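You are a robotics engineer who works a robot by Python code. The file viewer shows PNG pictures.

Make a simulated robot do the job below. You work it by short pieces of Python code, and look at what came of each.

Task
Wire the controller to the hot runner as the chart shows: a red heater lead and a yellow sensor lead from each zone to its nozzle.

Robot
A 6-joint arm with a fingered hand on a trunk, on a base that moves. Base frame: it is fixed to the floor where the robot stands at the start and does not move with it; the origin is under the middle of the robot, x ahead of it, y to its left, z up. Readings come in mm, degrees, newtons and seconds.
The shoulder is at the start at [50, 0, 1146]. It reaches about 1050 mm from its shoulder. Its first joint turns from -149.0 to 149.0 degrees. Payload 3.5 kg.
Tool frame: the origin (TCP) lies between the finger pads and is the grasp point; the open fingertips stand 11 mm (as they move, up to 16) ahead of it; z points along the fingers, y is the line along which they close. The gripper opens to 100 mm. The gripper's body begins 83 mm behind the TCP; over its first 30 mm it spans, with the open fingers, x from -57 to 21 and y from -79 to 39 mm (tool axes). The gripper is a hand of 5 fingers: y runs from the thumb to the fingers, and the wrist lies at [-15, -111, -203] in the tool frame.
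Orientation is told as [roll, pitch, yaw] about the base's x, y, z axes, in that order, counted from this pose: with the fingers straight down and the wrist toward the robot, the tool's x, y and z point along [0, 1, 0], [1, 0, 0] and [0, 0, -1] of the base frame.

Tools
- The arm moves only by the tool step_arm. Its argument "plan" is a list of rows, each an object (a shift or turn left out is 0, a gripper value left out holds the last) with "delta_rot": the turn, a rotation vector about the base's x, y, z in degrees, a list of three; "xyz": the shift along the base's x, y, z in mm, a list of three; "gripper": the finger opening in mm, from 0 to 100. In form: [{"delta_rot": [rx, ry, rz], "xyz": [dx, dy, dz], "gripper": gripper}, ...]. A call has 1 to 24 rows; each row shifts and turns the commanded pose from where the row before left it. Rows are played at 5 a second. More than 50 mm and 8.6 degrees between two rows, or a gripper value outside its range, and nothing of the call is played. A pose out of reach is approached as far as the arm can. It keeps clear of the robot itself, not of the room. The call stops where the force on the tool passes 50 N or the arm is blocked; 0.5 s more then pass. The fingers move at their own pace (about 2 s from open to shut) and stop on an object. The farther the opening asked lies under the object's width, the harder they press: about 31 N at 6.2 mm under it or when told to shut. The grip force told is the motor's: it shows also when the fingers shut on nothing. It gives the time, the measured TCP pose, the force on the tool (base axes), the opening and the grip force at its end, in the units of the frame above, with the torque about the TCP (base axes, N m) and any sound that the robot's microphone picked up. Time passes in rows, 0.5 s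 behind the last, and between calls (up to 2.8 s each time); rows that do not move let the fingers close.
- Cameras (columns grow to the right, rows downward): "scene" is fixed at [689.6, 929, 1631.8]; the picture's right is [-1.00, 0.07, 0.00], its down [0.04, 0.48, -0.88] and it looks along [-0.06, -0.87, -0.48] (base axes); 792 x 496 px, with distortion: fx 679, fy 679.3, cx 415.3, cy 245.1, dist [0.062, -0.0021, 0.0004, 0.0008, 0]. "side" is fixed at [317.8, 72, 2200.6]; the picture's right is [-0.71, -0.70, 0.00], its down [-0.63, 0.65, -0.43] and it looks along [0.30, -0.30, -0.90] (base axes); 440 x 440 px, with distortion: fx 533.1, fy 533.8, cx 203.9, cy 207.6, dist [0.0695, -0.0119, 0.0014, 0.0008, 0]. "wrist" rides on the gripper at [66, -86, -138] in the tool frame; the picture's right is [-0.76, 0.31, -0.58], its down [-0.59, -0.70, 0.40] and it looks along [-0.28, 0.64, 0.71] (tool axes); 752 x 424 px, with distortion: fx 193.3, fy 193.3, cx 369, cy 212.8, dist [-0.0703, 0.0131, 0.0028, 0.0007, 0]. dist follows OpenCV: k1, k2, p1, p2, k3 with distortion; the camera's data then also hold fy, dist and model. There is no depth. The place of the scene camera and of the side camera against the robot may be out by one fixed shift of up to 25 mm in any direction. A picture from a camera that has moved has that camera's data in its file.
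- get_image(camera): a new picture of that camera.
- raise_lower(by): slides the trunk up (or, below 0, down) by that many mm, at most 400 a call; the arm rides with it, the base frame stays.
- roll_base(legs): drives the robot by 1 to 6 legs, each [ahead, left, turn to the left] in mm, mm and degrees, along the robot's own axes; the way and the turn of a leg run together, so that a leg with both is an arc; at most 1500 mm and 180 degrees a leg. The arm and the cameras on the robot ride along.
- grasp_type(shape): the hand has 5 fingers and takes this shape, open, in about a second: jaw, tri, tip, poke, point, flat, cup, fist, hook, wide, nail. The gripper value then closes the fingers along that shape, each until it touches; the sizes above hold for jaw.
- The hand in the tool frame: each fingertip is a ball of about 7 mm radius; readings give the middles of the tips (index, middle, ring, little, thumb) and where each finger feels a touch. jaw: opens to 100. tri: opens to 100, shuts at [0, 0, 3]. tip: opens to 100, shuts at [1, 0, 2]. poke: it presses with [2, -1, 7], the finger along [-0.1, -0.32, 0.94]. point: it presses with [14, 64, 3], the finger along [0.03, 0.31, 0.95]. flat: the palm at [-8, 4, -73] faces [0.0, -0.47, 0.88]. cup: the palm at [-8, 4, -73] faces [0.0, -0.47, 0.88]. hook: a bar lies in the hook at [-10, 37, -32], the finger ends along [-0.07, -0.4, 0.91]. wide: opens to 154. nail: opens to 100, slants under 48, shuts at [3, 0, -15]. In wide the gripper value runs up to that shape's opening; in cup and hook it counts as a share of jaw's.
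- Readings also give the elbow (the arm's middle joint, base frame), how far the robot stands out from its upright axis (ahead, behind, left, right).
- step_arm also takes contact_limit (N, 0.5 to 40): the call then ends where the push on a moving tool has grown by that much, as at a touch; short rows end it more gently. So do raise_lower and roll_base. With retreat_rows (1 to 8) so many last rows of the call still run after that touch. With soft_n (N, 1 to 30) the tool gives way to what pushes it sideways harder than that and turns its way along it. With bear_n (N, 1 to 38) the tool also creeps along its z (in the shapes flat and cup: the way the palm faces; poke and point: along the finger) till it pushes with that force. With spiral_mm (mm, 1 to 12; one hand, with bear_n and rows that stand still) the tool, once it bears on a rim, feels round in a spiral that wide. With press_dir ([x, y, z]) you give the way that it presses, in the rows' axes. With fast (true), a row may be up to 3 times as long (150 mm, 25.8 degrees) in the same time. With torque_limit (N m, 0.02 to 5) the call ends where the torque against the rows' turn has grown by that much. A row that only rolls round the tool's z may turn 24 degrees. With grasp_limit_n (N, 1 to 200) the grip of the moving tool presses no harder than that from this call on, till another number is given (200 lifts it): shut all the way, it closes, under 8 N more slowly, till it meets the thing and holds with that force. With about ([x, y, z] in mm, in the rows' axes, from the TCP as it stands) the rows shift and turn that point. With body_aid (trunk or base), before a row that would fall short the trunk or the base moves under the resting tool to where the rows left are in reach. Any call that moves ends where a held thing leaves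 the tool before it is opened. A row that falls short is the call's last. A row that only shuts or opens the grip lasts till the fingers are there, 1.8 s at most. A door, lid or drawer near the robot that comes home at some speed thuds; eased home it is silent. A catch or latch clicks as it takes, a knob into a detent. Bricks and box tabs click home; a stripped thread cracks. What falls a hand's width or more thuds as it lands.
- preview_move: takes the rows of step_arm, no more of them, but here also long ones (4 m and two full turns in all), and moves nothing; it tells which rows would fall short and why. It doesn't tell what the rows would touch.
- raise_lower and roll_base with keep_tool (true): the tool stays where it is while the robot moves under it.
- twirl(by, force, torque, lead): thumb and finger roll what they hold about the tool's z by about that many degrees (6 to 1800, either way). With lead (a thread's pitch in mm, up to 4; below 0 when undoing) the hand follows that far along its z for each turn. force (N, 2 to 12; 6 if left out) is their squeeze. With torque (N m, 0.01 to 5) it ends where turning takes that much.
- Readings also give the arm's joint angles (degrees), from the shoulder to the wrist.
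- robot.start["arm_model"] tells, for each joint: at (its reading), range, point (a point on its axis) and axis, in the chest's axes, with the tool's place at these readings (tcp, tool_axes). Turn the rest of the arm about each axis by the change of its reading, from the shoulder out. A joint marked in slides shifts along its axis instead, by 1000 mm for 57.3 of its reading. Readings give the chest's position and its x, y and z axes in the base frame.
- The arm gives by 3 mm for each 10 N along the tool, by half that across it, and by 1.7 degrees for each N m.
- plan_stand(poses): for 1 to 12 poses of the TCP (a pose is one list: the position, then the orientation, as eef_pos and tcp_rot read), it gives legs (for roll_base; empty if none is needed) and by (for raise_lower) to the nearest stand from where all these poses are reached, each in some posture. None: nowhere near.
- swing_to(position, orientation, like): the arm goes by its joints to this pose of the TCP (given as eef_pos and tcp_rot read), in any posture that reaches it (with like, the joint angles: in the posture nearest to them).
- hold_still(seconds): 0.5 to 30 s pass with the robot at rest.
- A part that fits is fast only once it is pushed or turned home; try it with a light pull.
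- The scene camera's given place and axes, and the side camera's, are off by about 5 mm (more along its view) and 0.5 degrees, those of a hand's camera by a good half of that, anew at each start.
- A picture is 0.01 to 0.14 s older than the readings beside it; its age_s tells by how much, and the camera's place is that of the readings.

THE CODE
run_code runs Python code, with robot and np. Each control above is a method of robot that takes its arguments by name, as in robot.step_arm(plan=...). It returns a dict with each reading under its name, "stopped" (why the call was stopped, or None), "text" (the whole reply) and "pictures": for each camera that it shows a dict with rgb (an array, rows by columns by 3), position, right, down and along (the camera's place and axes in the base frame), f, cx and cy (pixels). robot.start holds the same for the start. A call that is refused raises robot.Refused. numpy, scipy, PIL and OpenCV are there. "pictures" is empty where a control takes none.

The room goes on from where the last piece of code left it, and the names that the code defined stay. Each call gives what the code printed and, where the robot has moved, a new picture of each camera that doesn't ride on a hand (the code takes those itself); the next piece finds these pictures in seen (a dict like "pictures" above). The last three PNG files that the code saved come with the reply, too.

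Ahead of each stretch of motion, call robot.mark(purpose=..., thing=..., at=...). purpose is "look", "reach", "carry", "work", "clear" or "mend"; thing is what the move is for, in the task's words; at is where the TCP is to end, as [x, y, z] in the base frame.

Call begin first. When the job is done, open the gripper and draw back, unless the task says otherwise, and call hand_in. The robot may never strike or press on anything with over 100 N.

Request:
begin()

```text
The code runs in /workdir/runs/start0.
t: 0.0
eef_pos: [468.8, 588.9, 1276.6]
tcp_rot: [-0.1, -0.1, 0.0]
force: [-0.8, -0.1, 0.5]
moment: [-0.03, -0.05, -0.02]
grip_width: 100.0
grasp_force: 0.2
shape: jaw
fingertips: [[5.5, 55.1, -0.1], [-11.5, 57.0, 4.1], [-27.7, 57.7, 0.0], [-43.5, 53.4, -21.1], [-0.2, -58.0, 3.3]]
joint angles: [-61.6, 117.2, 0.0, 14.3, -32.1, -96.3, 51.9]
elbow: [319.0, 494.0, 1435.3]
trunk travel left (down, up): [-641.0, 69.0]
robot x, y, heading: [0.2, -1.9, 0.0]
stands out: [540.0, 310.0, 674.0, 310.0]
chest position: [-2.6, 2.7, 1145.7]
chest axes: [[1.0, 0.0, 0.0011], [0.0, 1.0, -0.0019], [-0.0011, 0.0019, 1.0]]
at 0 s; pictures: scene, side
```

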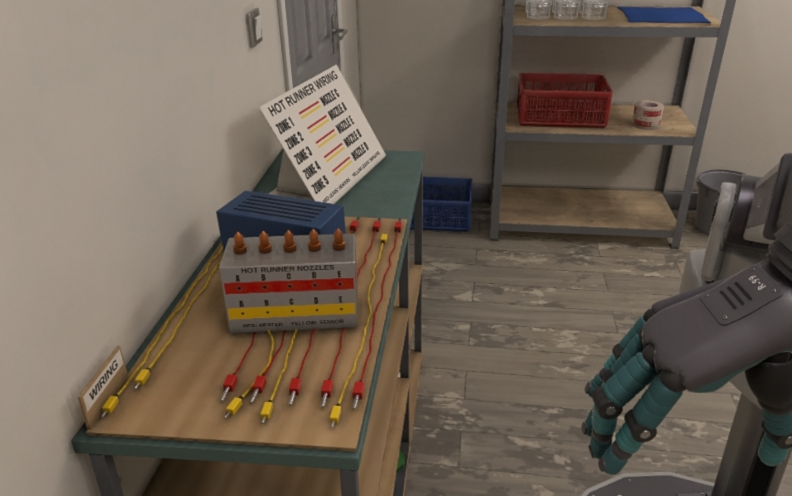

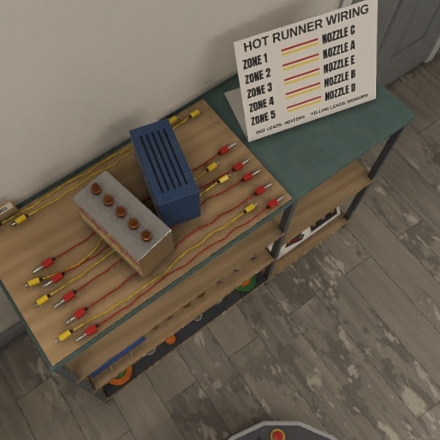

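```python
import cv2, json
from PIL import Image
s=robot.start
print(s.keys())
for k,v in s.items():
    if k not in('pictures','text'): print(k,v)
for c,p in s['pictures'].items():
    print(c,{k:(v if k!='rgb' else v.shape) for k,v in p.items()})
def save(img,name,sc=1,box=None):
    if box is not None:
        img=img[box[1]:box[3],box[0]:box[2]]
    im=Image.fromarray(img)
    im=im.resize((int(im.width*sc),int(im.height*sc)),Image.LANCZOS)
    im.save(name)
save(s['pictures']['scene']['rgb'],'a.png',3.5,(60,170,440,450))
save(s['pictures']['side']['rgb'],'b.png',4,(0,80,320,370))
w=robot.get_image(camera='wrist')
print(w['text'])
save(w['pictures']['wrist']['rgb'],'c.png',2)
```

```text
dict_keys(['stopped', 'text', 't', 'eef_pos', 'tcp_rot', 'force', 'moment', 'grip_width', 'grasp_force', 'shape', 'fingertips', 'joint angles', 'elbow', 'trunk travel left (down, up)', 'robot x, y, heading', 'stands out', 'chest position', 'chest axes', 'pictures', 'arm_model'])
stopped None
t 0.0
eef_pos [468.8, 588.9, 1276.6]
tcp_rot [-0.1, -0.1, 0.0]
force [-0.8, -0.1, 0.5]
moment [-0.03, -0.05, -0.02]
grip_width 100.0
grasp_force 0.2
shape jaw
fingertips [[5.5, 55.1, -0.1], [-11.5, 57.0, 4.1], [-27.7, 57.7, 0.0], [-43.5, 53.4, -21.1], [-0.2, -58.0, 3.3]]
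joint angles [-61.6, 117.2, 0.0, 14.3, -32.1, -96.3, 51.9]
elbow [319.0, 494.0, 1435.3]
trunk travel left (down, up) [-641.0, 69.0]
robot x, y, heading [0.2, -1.9, 0.0]
stands out [540.0, 310.0, 674.0, 310.0]
chest position [-2.6, 2.7, 1145.7]
chest axes [[1.0, 0.0, 0.0011], [0.0, 1.0, -0.0019], [-0.0011, 0.0019, 1.0]]
arm_model {'at': [-61.56, 117.21, 0.0, 14.34, -32.14, -96.3, 51.92], 'range': [[-147.0, 147.0], [38.0, 138.0], [0.0, 0.0], [0.0, 19.0], [-164.0, 164.0], [-115.0, 115.0], [-172.0, 172.0]], 'point': [[51.1, -2.0, -129.8], [51.3, -2.2, 0.2], [204.0, 279.0, 165.2], [318.5, 490.1, 289.1], [318.5, 490.1, 289.1], [361.0, 568.2, 334.9], [400.0, 568.4, 283.0]], 'axis': [[-0.0011, 0.0019, -1.0], [0.8793, -0.4762, -0.0019], [0.0, 0.0, 0.0], [0.424, 0.7811, 0.4583], [0.424, 0.7811, 0.4583], [0.6293, -0.6181, 0.4712], [0.6008, 0.0023, -0.7994]], 'slides': [False, False, False, True, False, False, False], 'tcp': [471.9, 583.8, 131.9], 'tool_axes': [[-0.0001, 1.0, 0.0029], [1.0, 0.0001, -0.0012], [-0.0012, 0.0029, -1.0]]}
scene {'position': array([ 689.6,  929. , 1631.8]), 'right': array([-0.9972,  0.0741,  0.    ]), 'down': array([ 0.0359,  0.4828, -0.875 ]), 'along': array([-0.0649, -0.8726, -0.4841]), 'f': 679.0, 'cx': 415.3, 'cy': 245.1, 'fy': 679.3, 'dist': array([ 0.062 , -0.0021,  0.0004,  0.0008,  0.    ]), 'model': 'radial', 'age_s': 0.119, 'rgb': (496, 792, 3)}
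wrist {'position': array([ 383.5,  654.5, 1414.5]), 'right': array([ 0.3065, -0.7562,  0.5781]), 'down': array([-0.7019, -0.5898, -0.3993]), 'along': array([ 0.6429, -0.2835, -0.7115]), 'f': 193.3, 'cx': 369.0, 'cy': 212.8, 'fy': 193.3, 'dist': array([-0.0703,  0.0131,  0.0028,  0.0007,  0.    ]), 'model': 'radial', 'age_s': 0.119, 'rgb': (424, 752, 3)}
side {'position': array([ 317.8,   72. , 2200.6]), 'right': array([-0.7128, -0.7013,  0.    ]), 'down': array([-0.6345,  0.645 , -0.4259]), 'along': array([ 0.2987, -0.3036, -0.9048]), 'f': 533.1, 'cx': 203.9, 'cy': 207.6, 'fy': 533.8, 'dist': array([ 0.0695, -0.0119,  0.0014,  0.0008,  0.    ]), 'model': 'radial', 'age_s': 0.104, 'rgb': (440, 440, 3)}
taken
at 0 s; pictures: a.png, b.png, c.png
```

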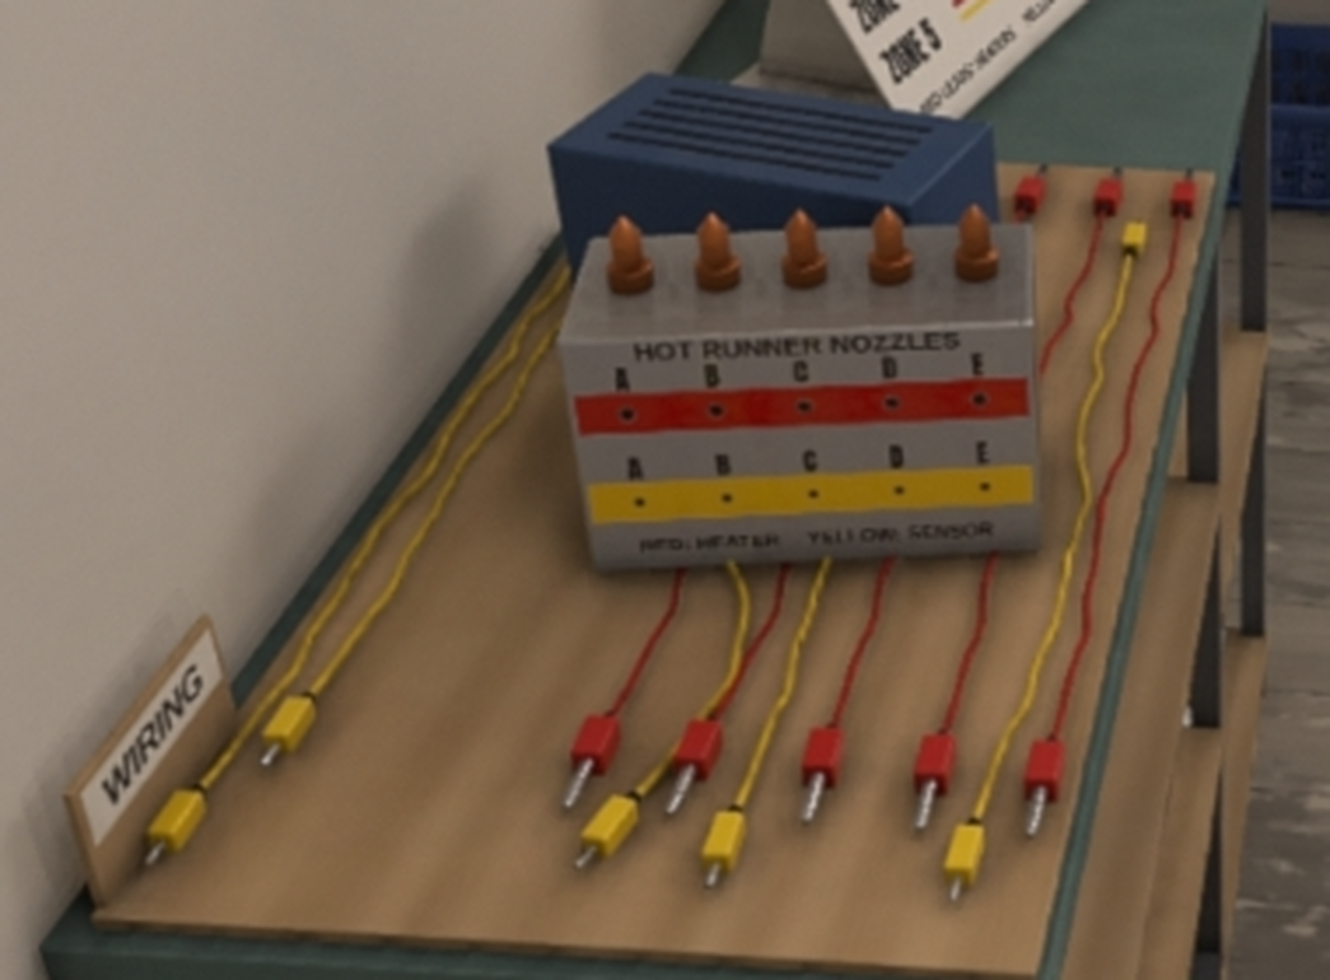

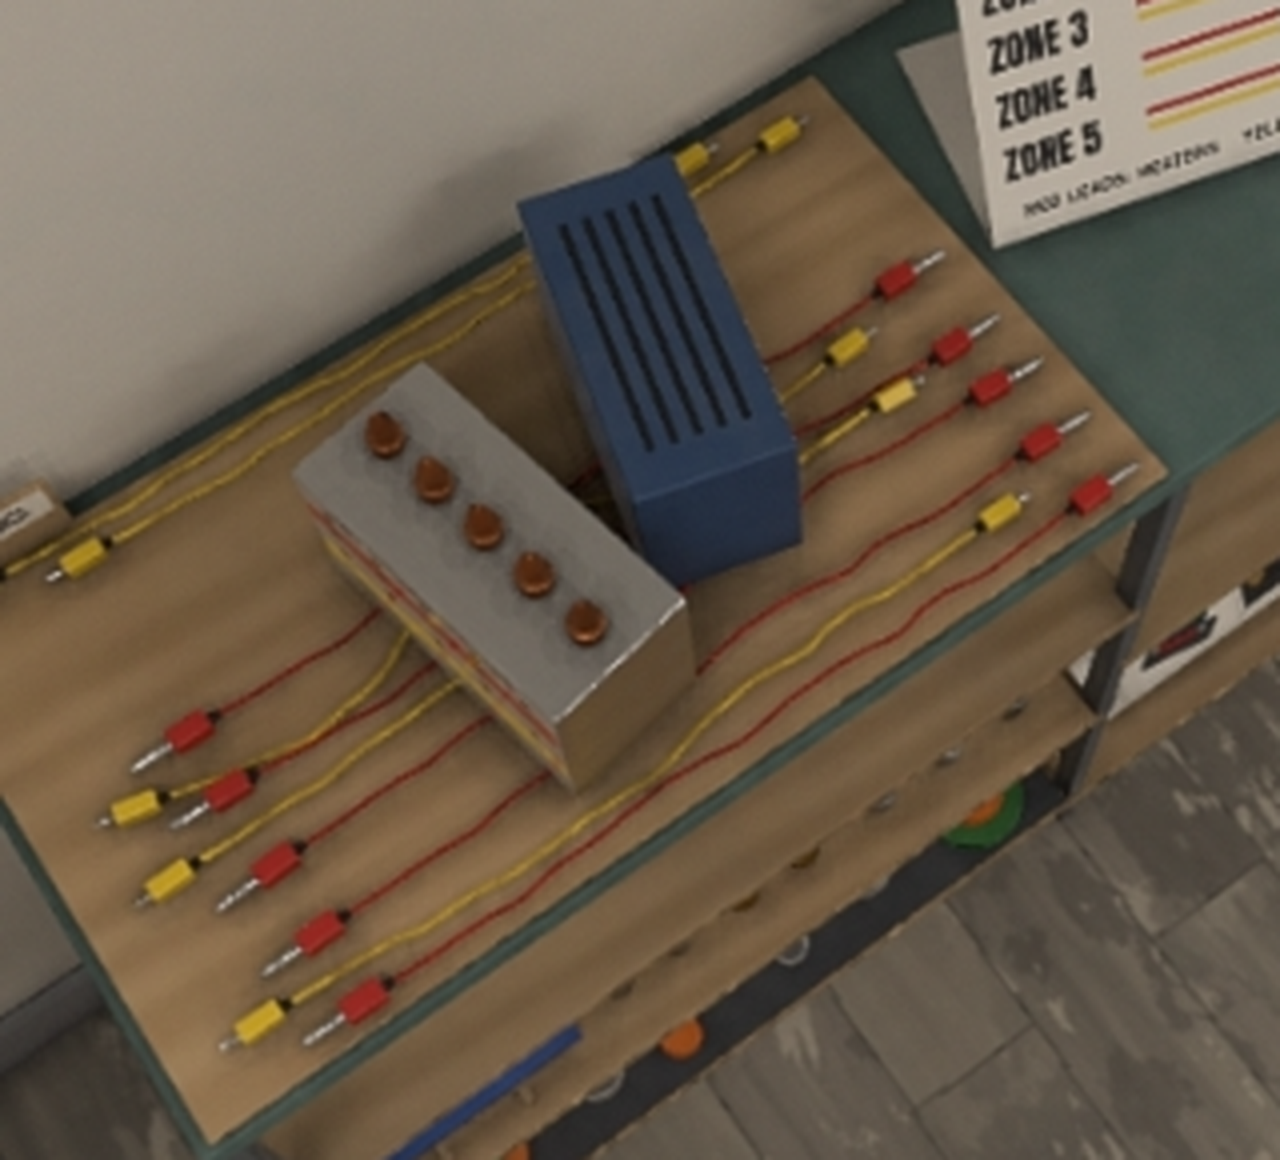

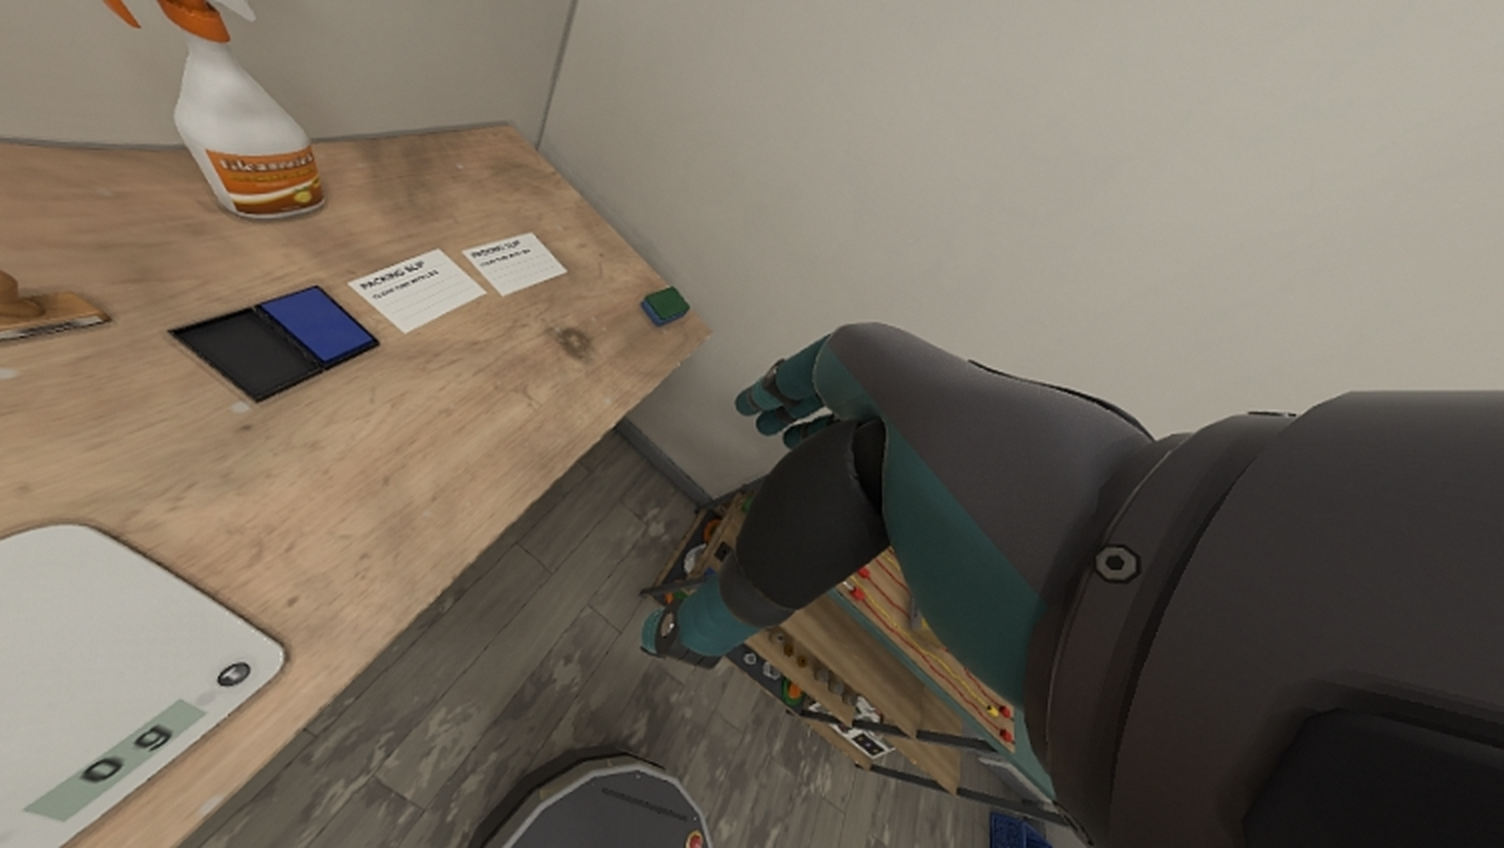

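```python
from scipy.spatial.transform import Rotation as Rot
from scipy.optimize import least_squares
def K(p): return np.array([[p['f'],0,p['cx']],[0,p.get('fy',p['f']),p['cy']],[0,0,1.]])
def Rc(p):
    M=np.array([p['right'],p['down'],p['along']],float)
    u,_,vt=np.linalg.svd(M); return u@vt
def proj(p,X):
    X=np.atleast_2d(np.array(X,float))
    Xc=(X-p['position'])@Rc(p).T
    uv,_=cv2.projectPoints(Xc,np.zeros(3),np.zeros(3),K(p),np.array(p['dist'],float))
    return uv.reshape(-1,2)
def ray(p,uv):
    uv=np.array(uv,float).reshape(-1,1,2)
    n=cv2.undistortPointsIter(uv,K(p),np.array(p['dist'],float),None,None,(cv2.TERM_CRITERIA_COUNT|cv2.TERM_CRITERIA_EPS,100,1e-9)).reshape(-1,2)
    d=np.c_[n,np.ones(len(n))]@Rc(p)
    return d/np.linalg.norm(d,axis=1,keepdims=True)
def onz(p,uv,z):
    d=ray(p,uv); t=(z-p['position'][2])/d[:,2]
    return p['position']+d*t[:,None]
def tri(obs):
    A=np.zeros((3,3));b=np.zeros(3);L=[]
    for p,uv in obs:
        d=ray(p,uv)[0];M=np.eye(3)-np.outer(d,d);A+=M;b+=M@p['position'];L.append((M,p['position']))
    X=np.linalg.solve(A,b)
    return X,[float(np.linalg.norm(M@(X-c))) for M,c in L]
def avg(cam,n=8):
    ps=[robot.get_image(camera=cam)['pictures'][cam] for _ in range(n)]
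    p=dict(ps[-1]); p['rgb']=np.clip(np.mean([q['rgb'].astype(float) for q in ps],0)+.5,0,255).astype(np.uint8)
    return p
def crop(p,box,sc,name,grid=10,pts=None,gain=1.0):
    img=p['rgb'] if isinstance(p,dict) else p
    x0,y0,x1,y1=box
    M=np.array([[sc,0,-x0*sc],[0,sc,-y0*sc]],float)
    o=cv2.warpAffine(img,M,(int((x1-x0)*sc),int((y1-y0)*sc)),flags=cv2.INTER_CUBIC)
    if gain!=1: o=np.clip(o.astype(float)*gain,0,255).astype(np.uint8)
    if grid:
        for x in range((x0//grid+1)*grid,x1,grid):
            X=int((x-x0)*sc); cv2.line(o,(X,0),(X,8),(255,255,255),1); cv2.putText(o,str(x),(X-12,20),0,0.38,(255,255,255),1)
        for y in range((y0//grid+1)*grid,y1,grid):
            Y=int((y-y0)*sc); cv2.line(o,(0,Y),(8,Y),(255,255,255),1); cv2.putText(o,str(y),(10,Y+4),0,0.38,(255,255,255),1)
    if pts is not None:
        for u,v in pts: cv2.drawMarker(o,(int(round((u-x0)*sc)),int(round((v-y0)*sc))),(0,255,0),cv2.MARKER_CROSS,7,1)
    if name: Image.fromarray(o).save(name)
    return o
S0=avg('scene',10); D0=avg('side',10)
crop(S0,(200,180,410,340),6,'a.png')
crop(S0,(70,320,390,460),4.5,'b.png')
crop(D0,(60,90,300,290),6,'c.png')
print(robot.get_image(camera='side').get('t'))
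```

```text
None
at 0 s; pictures: a.png, b.png, c.png
```

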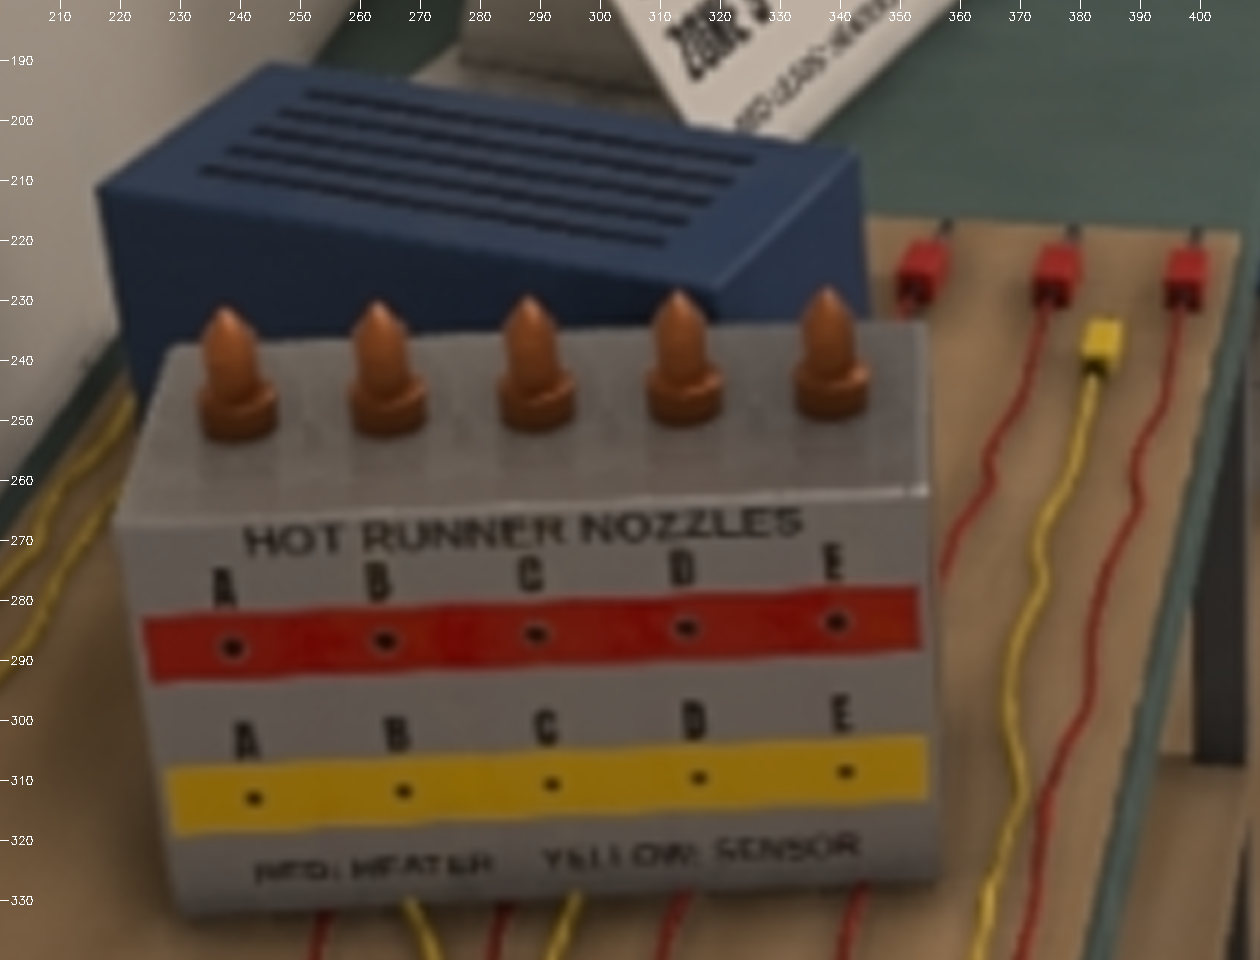

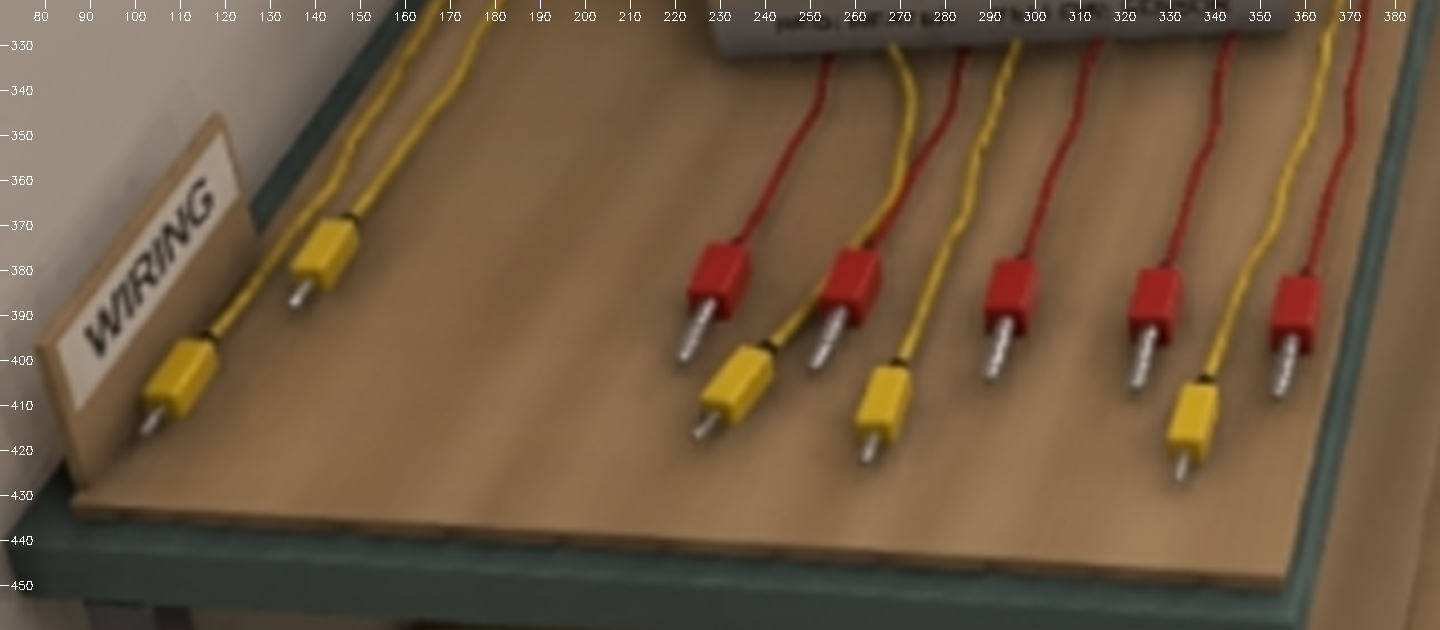

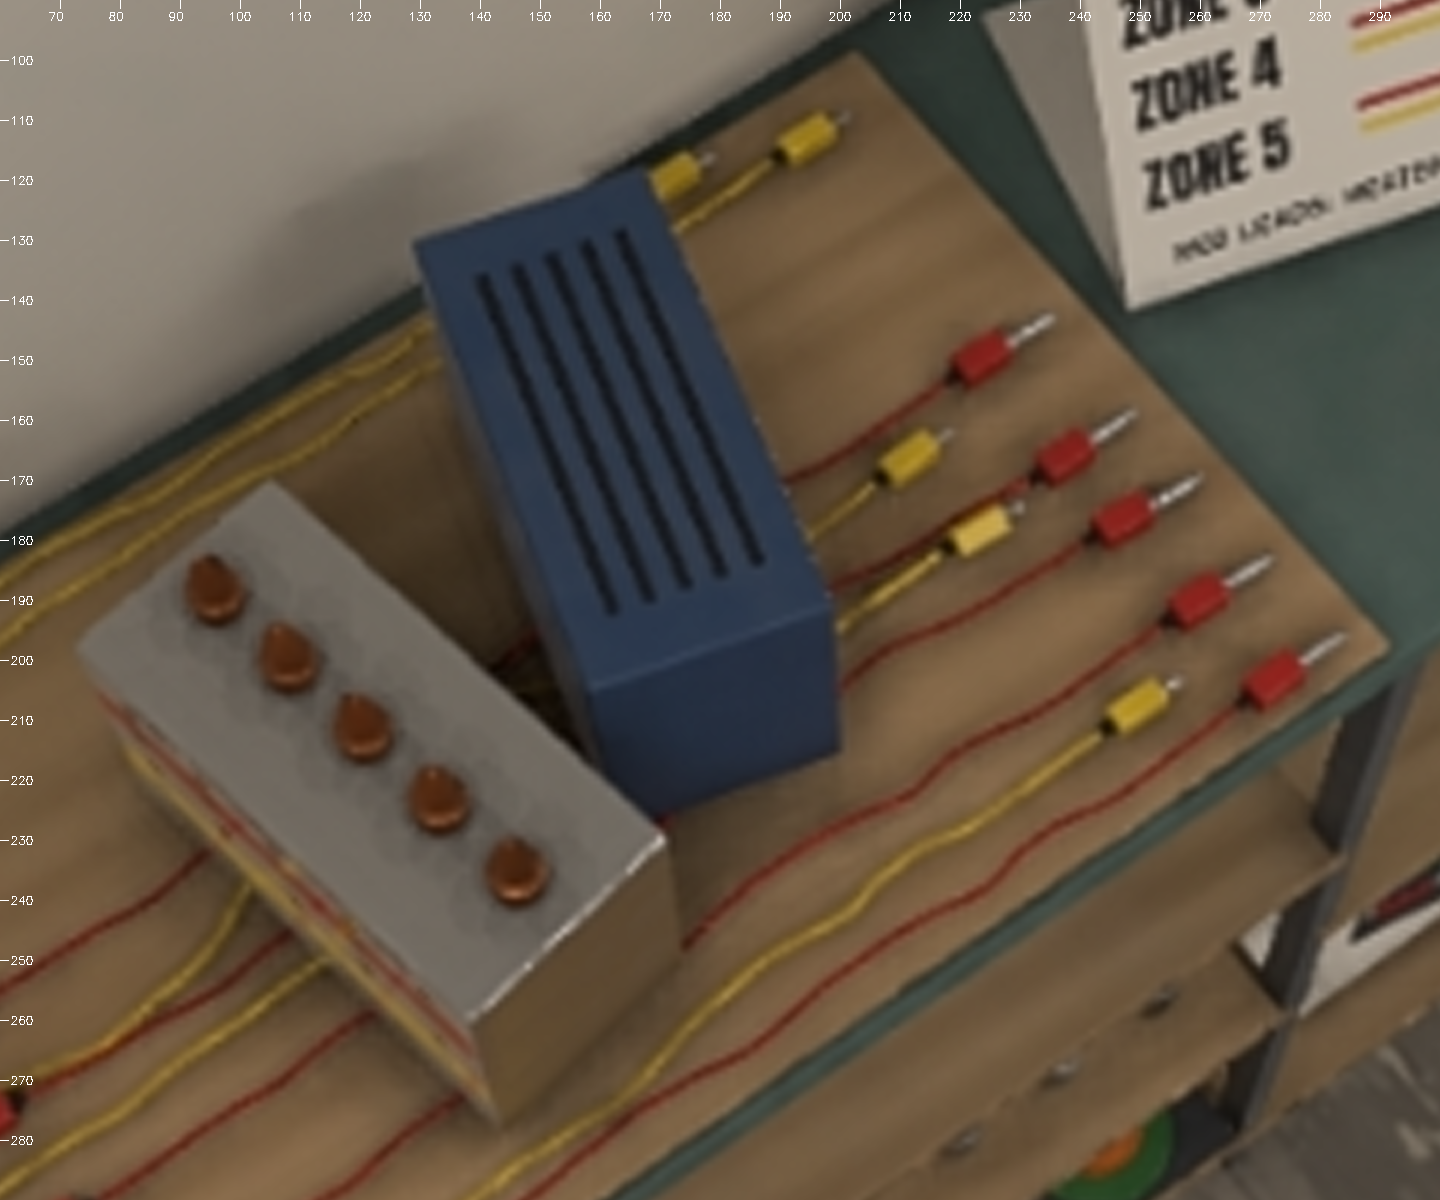

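```python
np.set_printoptions(precision=1,suppress=True,linewidth=150)
def cs(x,y): return (200+x/6,180+y/6)
def cs2(x,y): return (70+x/4.5,320+y/4.5)
def cd(x,y): return (60+x/6,90+y/6)
pairs={
'hr_top_backA':(cs(170,345),cd(272,479)),
'hr_top_frontA':(cs(113,522),cd(75,650)),
'hr_top_frontE':(cs(927,491),cd(470,1019)),
'hr_top_backE':(cs(927,321),cd(666,838)),
'hr_bot_frontE':(cs(940,880),cd(497,1127)),
'ct_top_back_far':(cs(95,188),cd(413,243)),
'ct_top_front_far':(cs(268,62),cd(642,167)),
'ct_top_back_near':(cs(718,286),cd(592,690)),
'ct_top_front_near':(cs(858,148),cd(832,600)),
'board_-y_near':(cs(1242,233),cd(1390,647)),
'plugR_near':(cs(1187,268),cd(1275,678)),
'plugY_near':(cs(1102,340),cd(1138,705)),
'plugR_2':(cs(1057,268),cd(1198,598)),
}
for k,(a,b) in pairs.items():
    X,e=tri([(S0,a),(D0,b)]); print(k,X,np.round(e,1))
crop(D0,(0,180,160,380),7,'a.png')
crop(D0,(220,0,400,150),6,'b.png')
```

```text
hr_top_backA [ 957.  -223.8 1023.2] [0.2 0.2]
hr_top_frontA [ 954.8 -115.2 1022.7] [0.6 0.6]
hr_top_frontE [ 721.1 -120.4 1020.4] [1. 1.]
hr_top_backE [ 721.4 -226.5 1021.3] [0.9 0.9]
hr_bot_frontE [ 723.7 -118.1  881.4] [1.8 1.8]
ct_top_back_far [1002.5 -344.7 1020.9] [1. 1.]
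ct_top_front_far [ 958.9 -441.4 1022.7] [1.3 1.3]
ct_top_back_near [ 788.7 -249.9 1024.4] [1.1 1.1]
ct_top_front_near [ 746.3 -346.6 1026.5] [2. 2.]
board_-y_near [ 600.7 -561.3  880.2] [1.5 1.5]
plugR_near [ 625.4 -507.2  892.6] [1. 1.]
plugY_near [ 661.  -454.9  889.8] [1.1 1.1]
plugR_2 [ 677.2 -513.4  891.7] [1.4 1.4]
at 0 s; pictures: a.png, b.png
```

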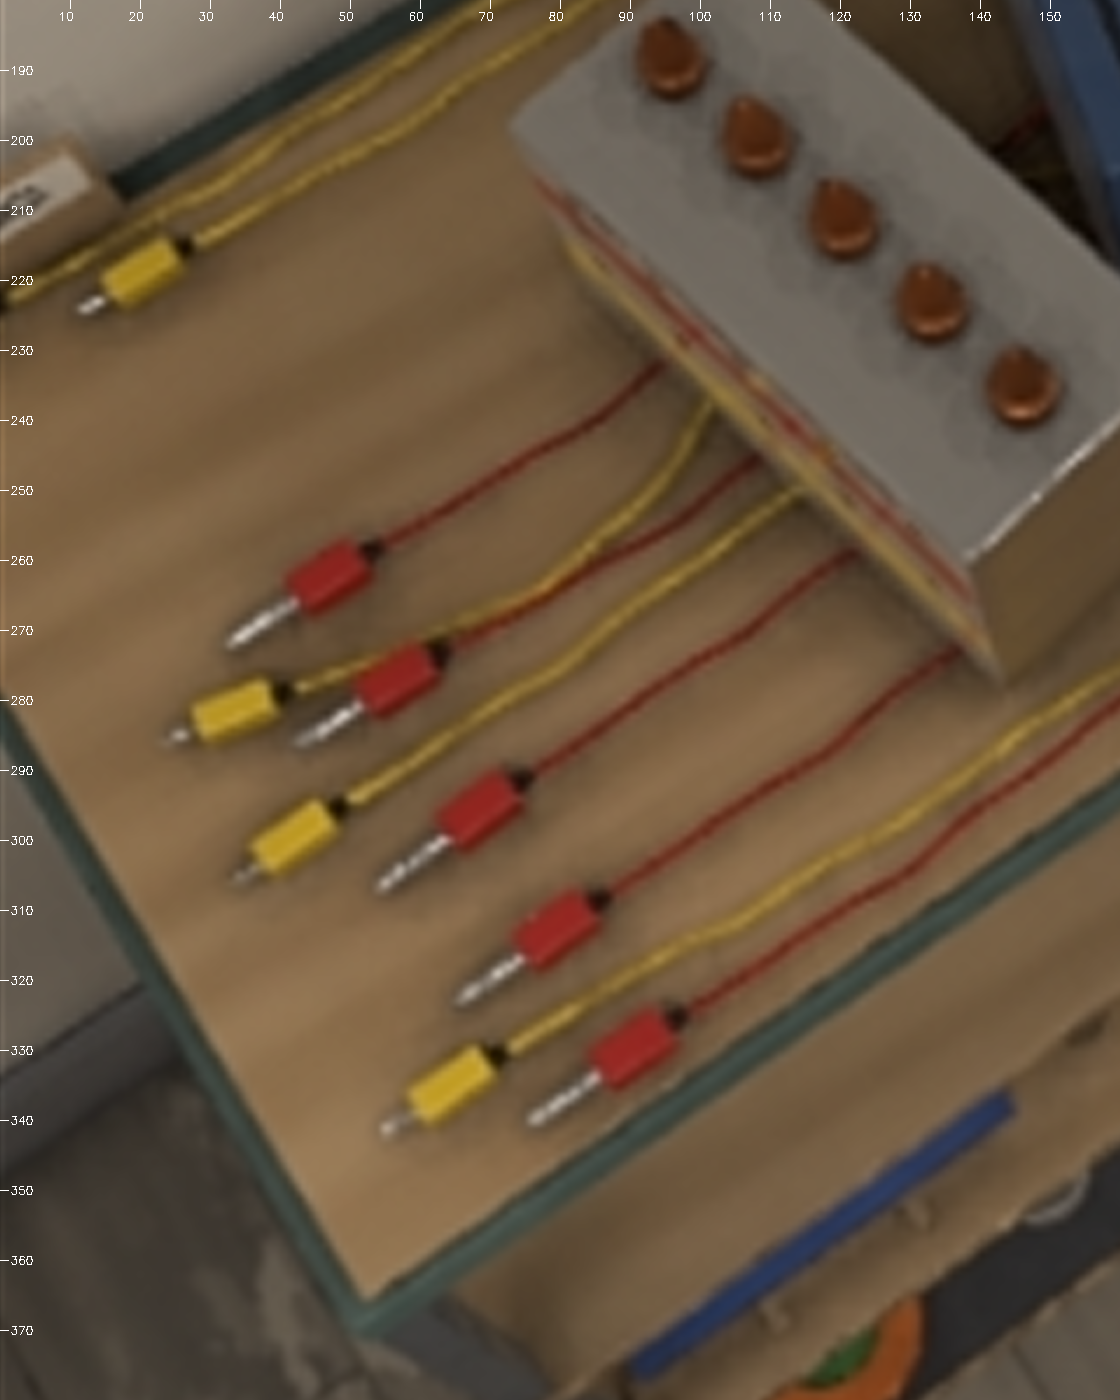

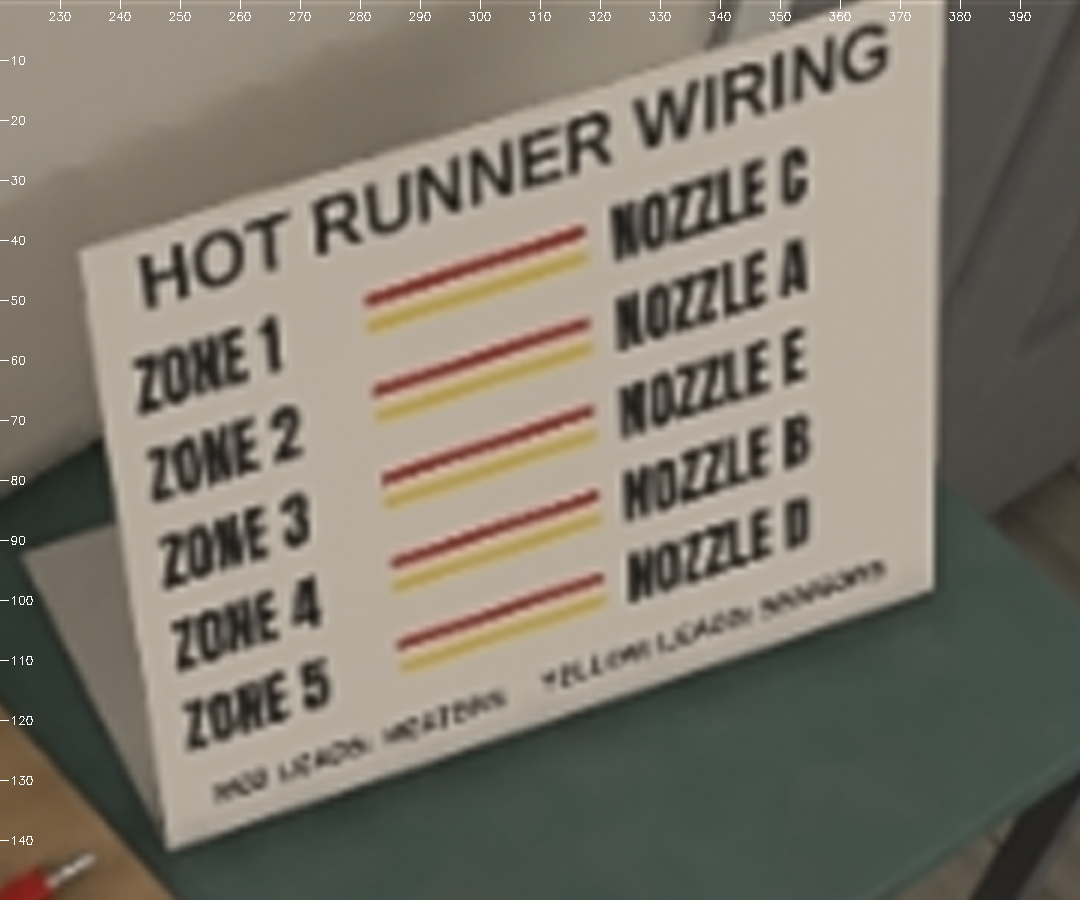

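```python
def ortho(p,z,xr,yr,sc,name=None,grid=50,pts=None):
    # picture: up=+x, left=+y
    ys=np.arange(yr[1],yr[0],-1/sc); xs=np.arange(xr[1],xr[0],-1/sc)
    Y,X=np.meshgrid(ys,xs)
    P=np.stack([X,Y,np.full_like(X,z)],-1).reshape(-1,3)
    uv=projf(p,P).reshape(X.shape+(2,)).astype(np.float32)
    o=cv2.remap(p['rgb'],uv[...,0],uv[...,1],cv2.INTER_CUBIC)
    if grid:
        for y in range(int(np.ceil(yr[0]/grid))*grid,int(yr[1]),grid):
            u=int((yr[1]-y)*sc); cv2.line(o,(u,0),(u,8),(255,255,255)); cv2.putText(o,str(y),(u-14,20),0,.38,(255,255,255))
        for x in range(int(np.ceil(xr[0]/grid))*grid,int(xr[1]),grid):
            v=int((xr[1]-x)*sc); cv2.line(o,(0,v),(8,v),(255,255,255)); cv2.putText(o,str(x),(10,v+4),0,.38,(255,255,255))
    if pts is not None:
        for q in pts: cv2.drawMarker(o,(int(round((yr[1]-q[1])*sc)),int(round((xr[1]-q[0])*sc))),(0,255,0),cv2.MARKER_CROSS,7,1)
    if name: Image.fromarray(o).save(name)
    return o
def projf(p,X):
    Xc=(np.atleast_2d(X)-p['position'])@Rc(p).T
    z=Xc[:,2]; bad=z<1e-3; z=np.where(bad,1,z)
    x=Xc[:,0]/z;y=Xc[:,1]/z;r2=x*x+y*y
    k1,k2,p1,p2,k3=p['dist']
    g=1+k1*r2+k2*r2*r2+k3*r2**3
    u=(x*g+2*p1*x*y+p2*(r2+2*x*x))*p['f']+p['cx']
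    v=(y*g+p1*(r2+2*y*y)+2*p2*x*y)*p.get('fy',p['f'])+p['cy']
    u[bad]=-1e4
    return np.c_[u,v]
ortho(D0,888,(560,1150),(-700,250),1.6,'a.png')
ortho(S0,888,(560,1150),(-700,250),1.6,'b.png')
def cd2(x,y): return (x/7,180+y/7)
pairs={
'R1':(cs2(718,278),cd2(330,577)),
'R2':(cs2(849,284),cd2(398,680)),
'R3':(cs2(1010,293),cd2(480,808)),
'R4':(cs2(1155,302),cd2(556,928)),
'R5':(cs2(1297,310),cd2(633,1047)),
'Y2':(cs2(326,255),cd2(142,271)),
'Y3':(cs2(735,384),cd2(234,709)),
'Y4':(cs2(884,402),cd2(293,837)),
'Y5':(cs2(1194,420),cd2(451,1084)),
'board':(cs2(1286,578),cd2(362,1302)),
}
for k,(a,b) in pairs.items():
    X,e=tri([(S0,a),(D0,b)]); print(k,X,np.round(e,1))
for k,(a,b) in {'chart_bl':((319,206),(247.7,141.7)),'chart_tl':((260,106),(233.3,41.7)),'chart_br':((386,155),(375.8,98.3)),'chart_tr':((336,65),(377.5,-2))}.items():
    X,e=tri([(S0,a),(D0,b)]); print(k,X,np.round(e,1))
```

```text
R1 [931.5  26.4 884.9] [0.1 0.1]
R2 [882.9  33.8 884.8] [0.2 0.2]
R3 [824.   43.3 884.7] [0.1 0.1]
R4 [770.9  52.2 884.4] [0.2 0.2]
R5 [719.2  60.2 884.2] [0.2 0.2]
Y2 [1079.2   -0.8  884.3] [1.3 1.3]
Y3 [916.9  81.8 883. ] [0.3 0.3]
Y4 [863.5  96.3 883.9] [0.3 0.3]
Y5 [755.2 112.4 882.3] [0.3 0.3]
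board [722.8 179.6 873.1] [0.2 0.2]
chart_bl [ 809.6 -602.3  900. ] [5.5 5.5]
chart_tl [ 942.2 -671.7 1137.3] [2.1 2.1]
chart_br [ 637.5 -988.   881.8] [2.4 2.4]
chart_tr [  771.5 -1046.2  1136.2] [0.4 0.4]
at 0 s; pictures: a.png, b.png
```

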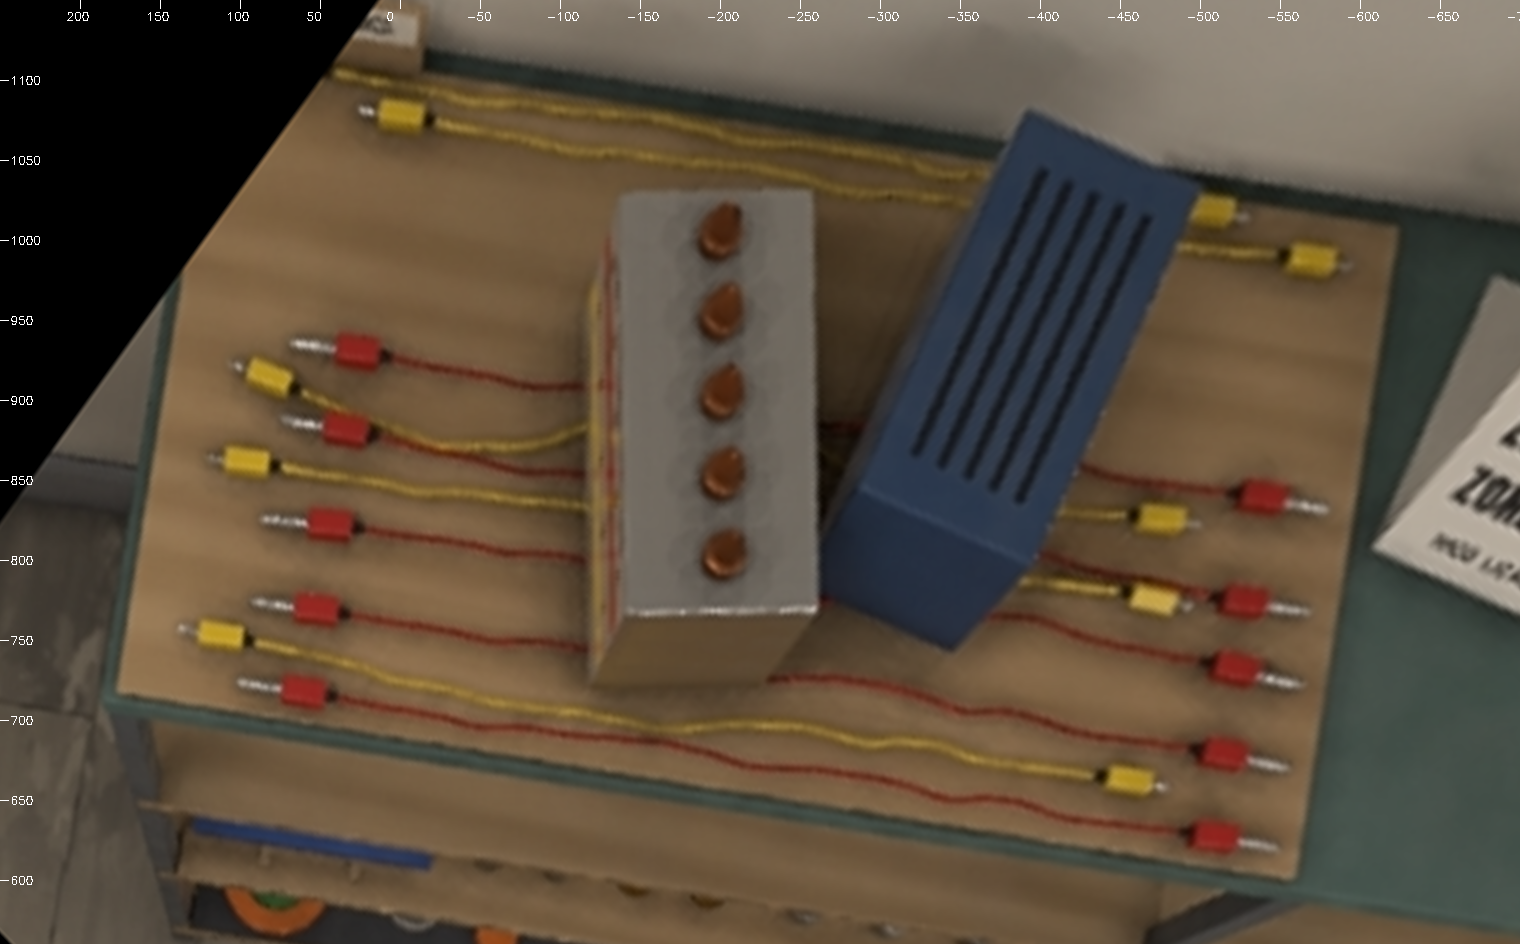

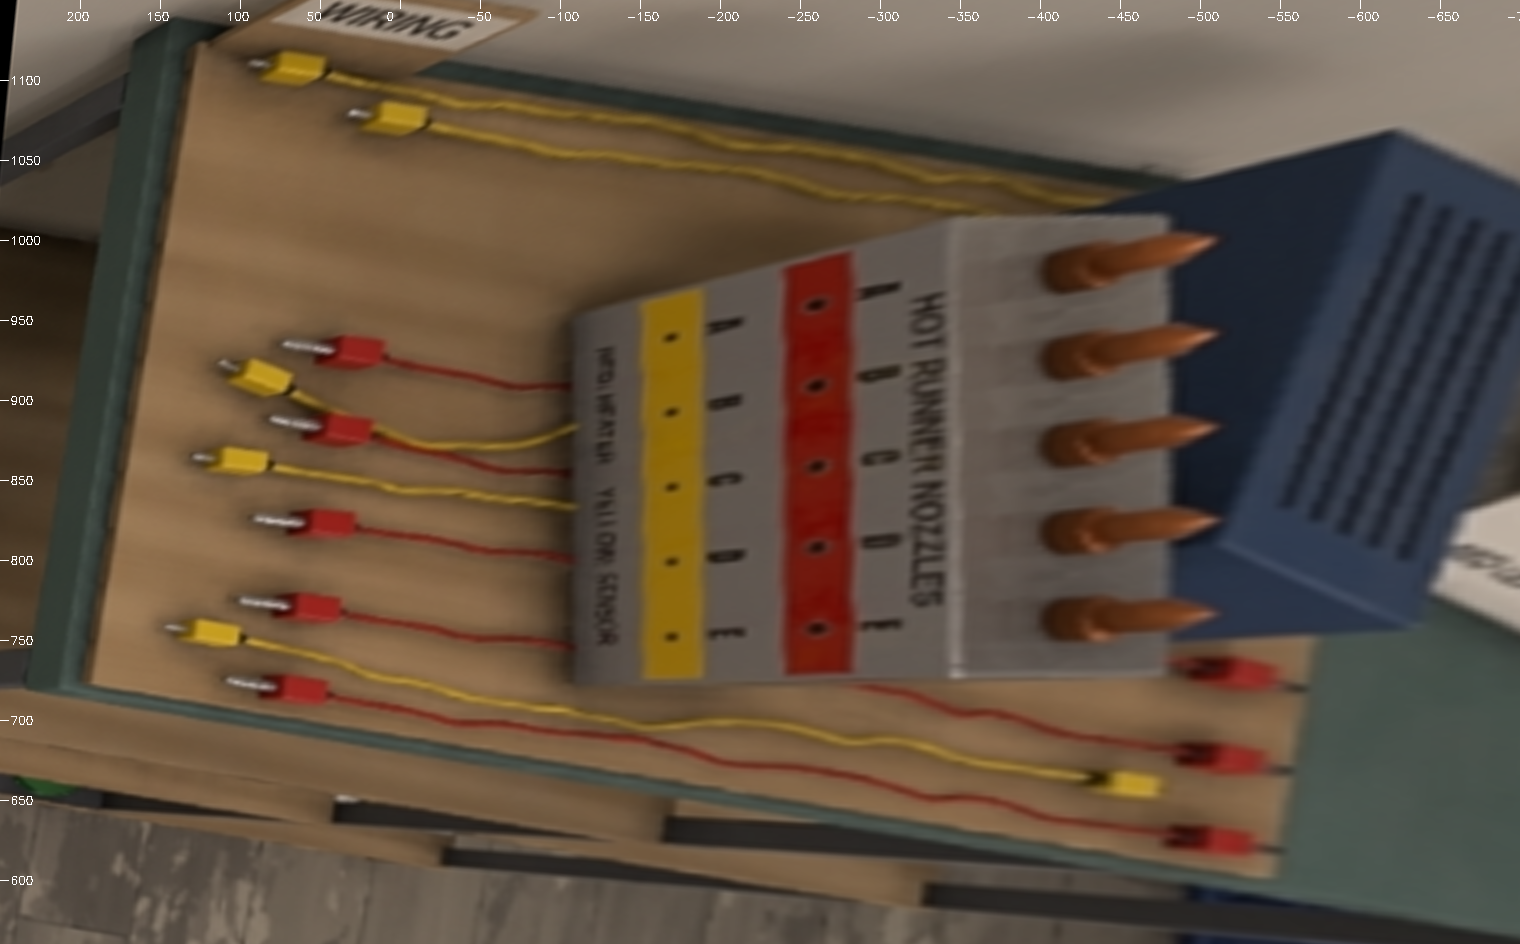

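```python
W0=avg('wrist',6)
eu=np.array([0.987,-0.158,0]);ev=np.array([0.158,0.987,0])
def uvz(X): X=np.atleast_2d(X); return np.c_[X@eu,X@ev,X[:,2]]
crop(W0,(280,140,560,424),4.5,'a.png',grid=20,gain=1.4)
for z in (800,900,950,1000):
    P=onz(W0,[(355,167.5),(257,61),(200,301),(68,424)],z); print(z,P.tolist().__repr__()[:0],np.round(P).tolist(),np.round(uvz(P)).tolist())
print('floor',uvz(onz(W0,[(309,217),(348,254)],0)))
# bench corners
print(uvz(onz(S0,[(72,441),(361,455),(423,152)],872)))
print(uvz(onz(S0,[(89,430),(356,448),(407,219)],877)))
crop(S0,(40,320,200,496),7,'b.png',gain=1.2)
crop(S0,(500,100,792,496),3,'c.png',grid=20,gain=1.4)
```

```text
800  [[1116.0, 571.0, 800.0], [1259.0, 1228.0, 800.0], [392.0, 713.0, 800.0], [188.0, 739.0, 800.0]] [[1011.0, 740.0, 800.0], [1049.0, 1411.0, 800.0], [274.0, 765.0, 800.0], [69.0, 760.0, 800.0]]
900  [[997.0, 585.0, 900.0], [1117.0, 1135.0, 900.0], [390.0, 703.0, 900.0], [220.0, 726.0, 900.0]] [[891.0, 735.0, 900.0], [923.0, 1297.0, 900.0], [274.0, 756.0, 900.0], [103.0, 751.0, 900.0]]
950  [[937.0, 592.0, 950.0], [1045.0, 1088.0, 950.0], [390.0, 698.0, 950.0], [236.0, 719.0, 950.0]] [[832.0, 732.0, 950.0], [860.0, 1239.0, 950.0], [274.0, 751.0, 950.0], [119.0, 747.0, 950.0]]
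1000  [[878.0, 598.0, 1000.0], [974.0, 1042.0, 1000.0], [389.0, 694.0, 1000.0], [252.0, 712.0, 1000.0]] [[772.0, 729.0, 1000.0], [797.0, 1182.0, 1000.0], [274.0, 746.0, 1000.0], [136.0, 742.0, 1000.0]]
floor [[1114.2  746.     0. ]
 [1106.3  295.1    0. ]]
[[1111.9  305.8  872. ]
 [ 675.7  302.4  872. ]
 [ 676.  -931.4  872. ]]
[[1094.7  287.2  877. ]
 [ 684.3  294.3  877. ]
 [ 680.6 -463.6  877. ]]
at 0 s; pictures: a.png, b.png, c.png
```

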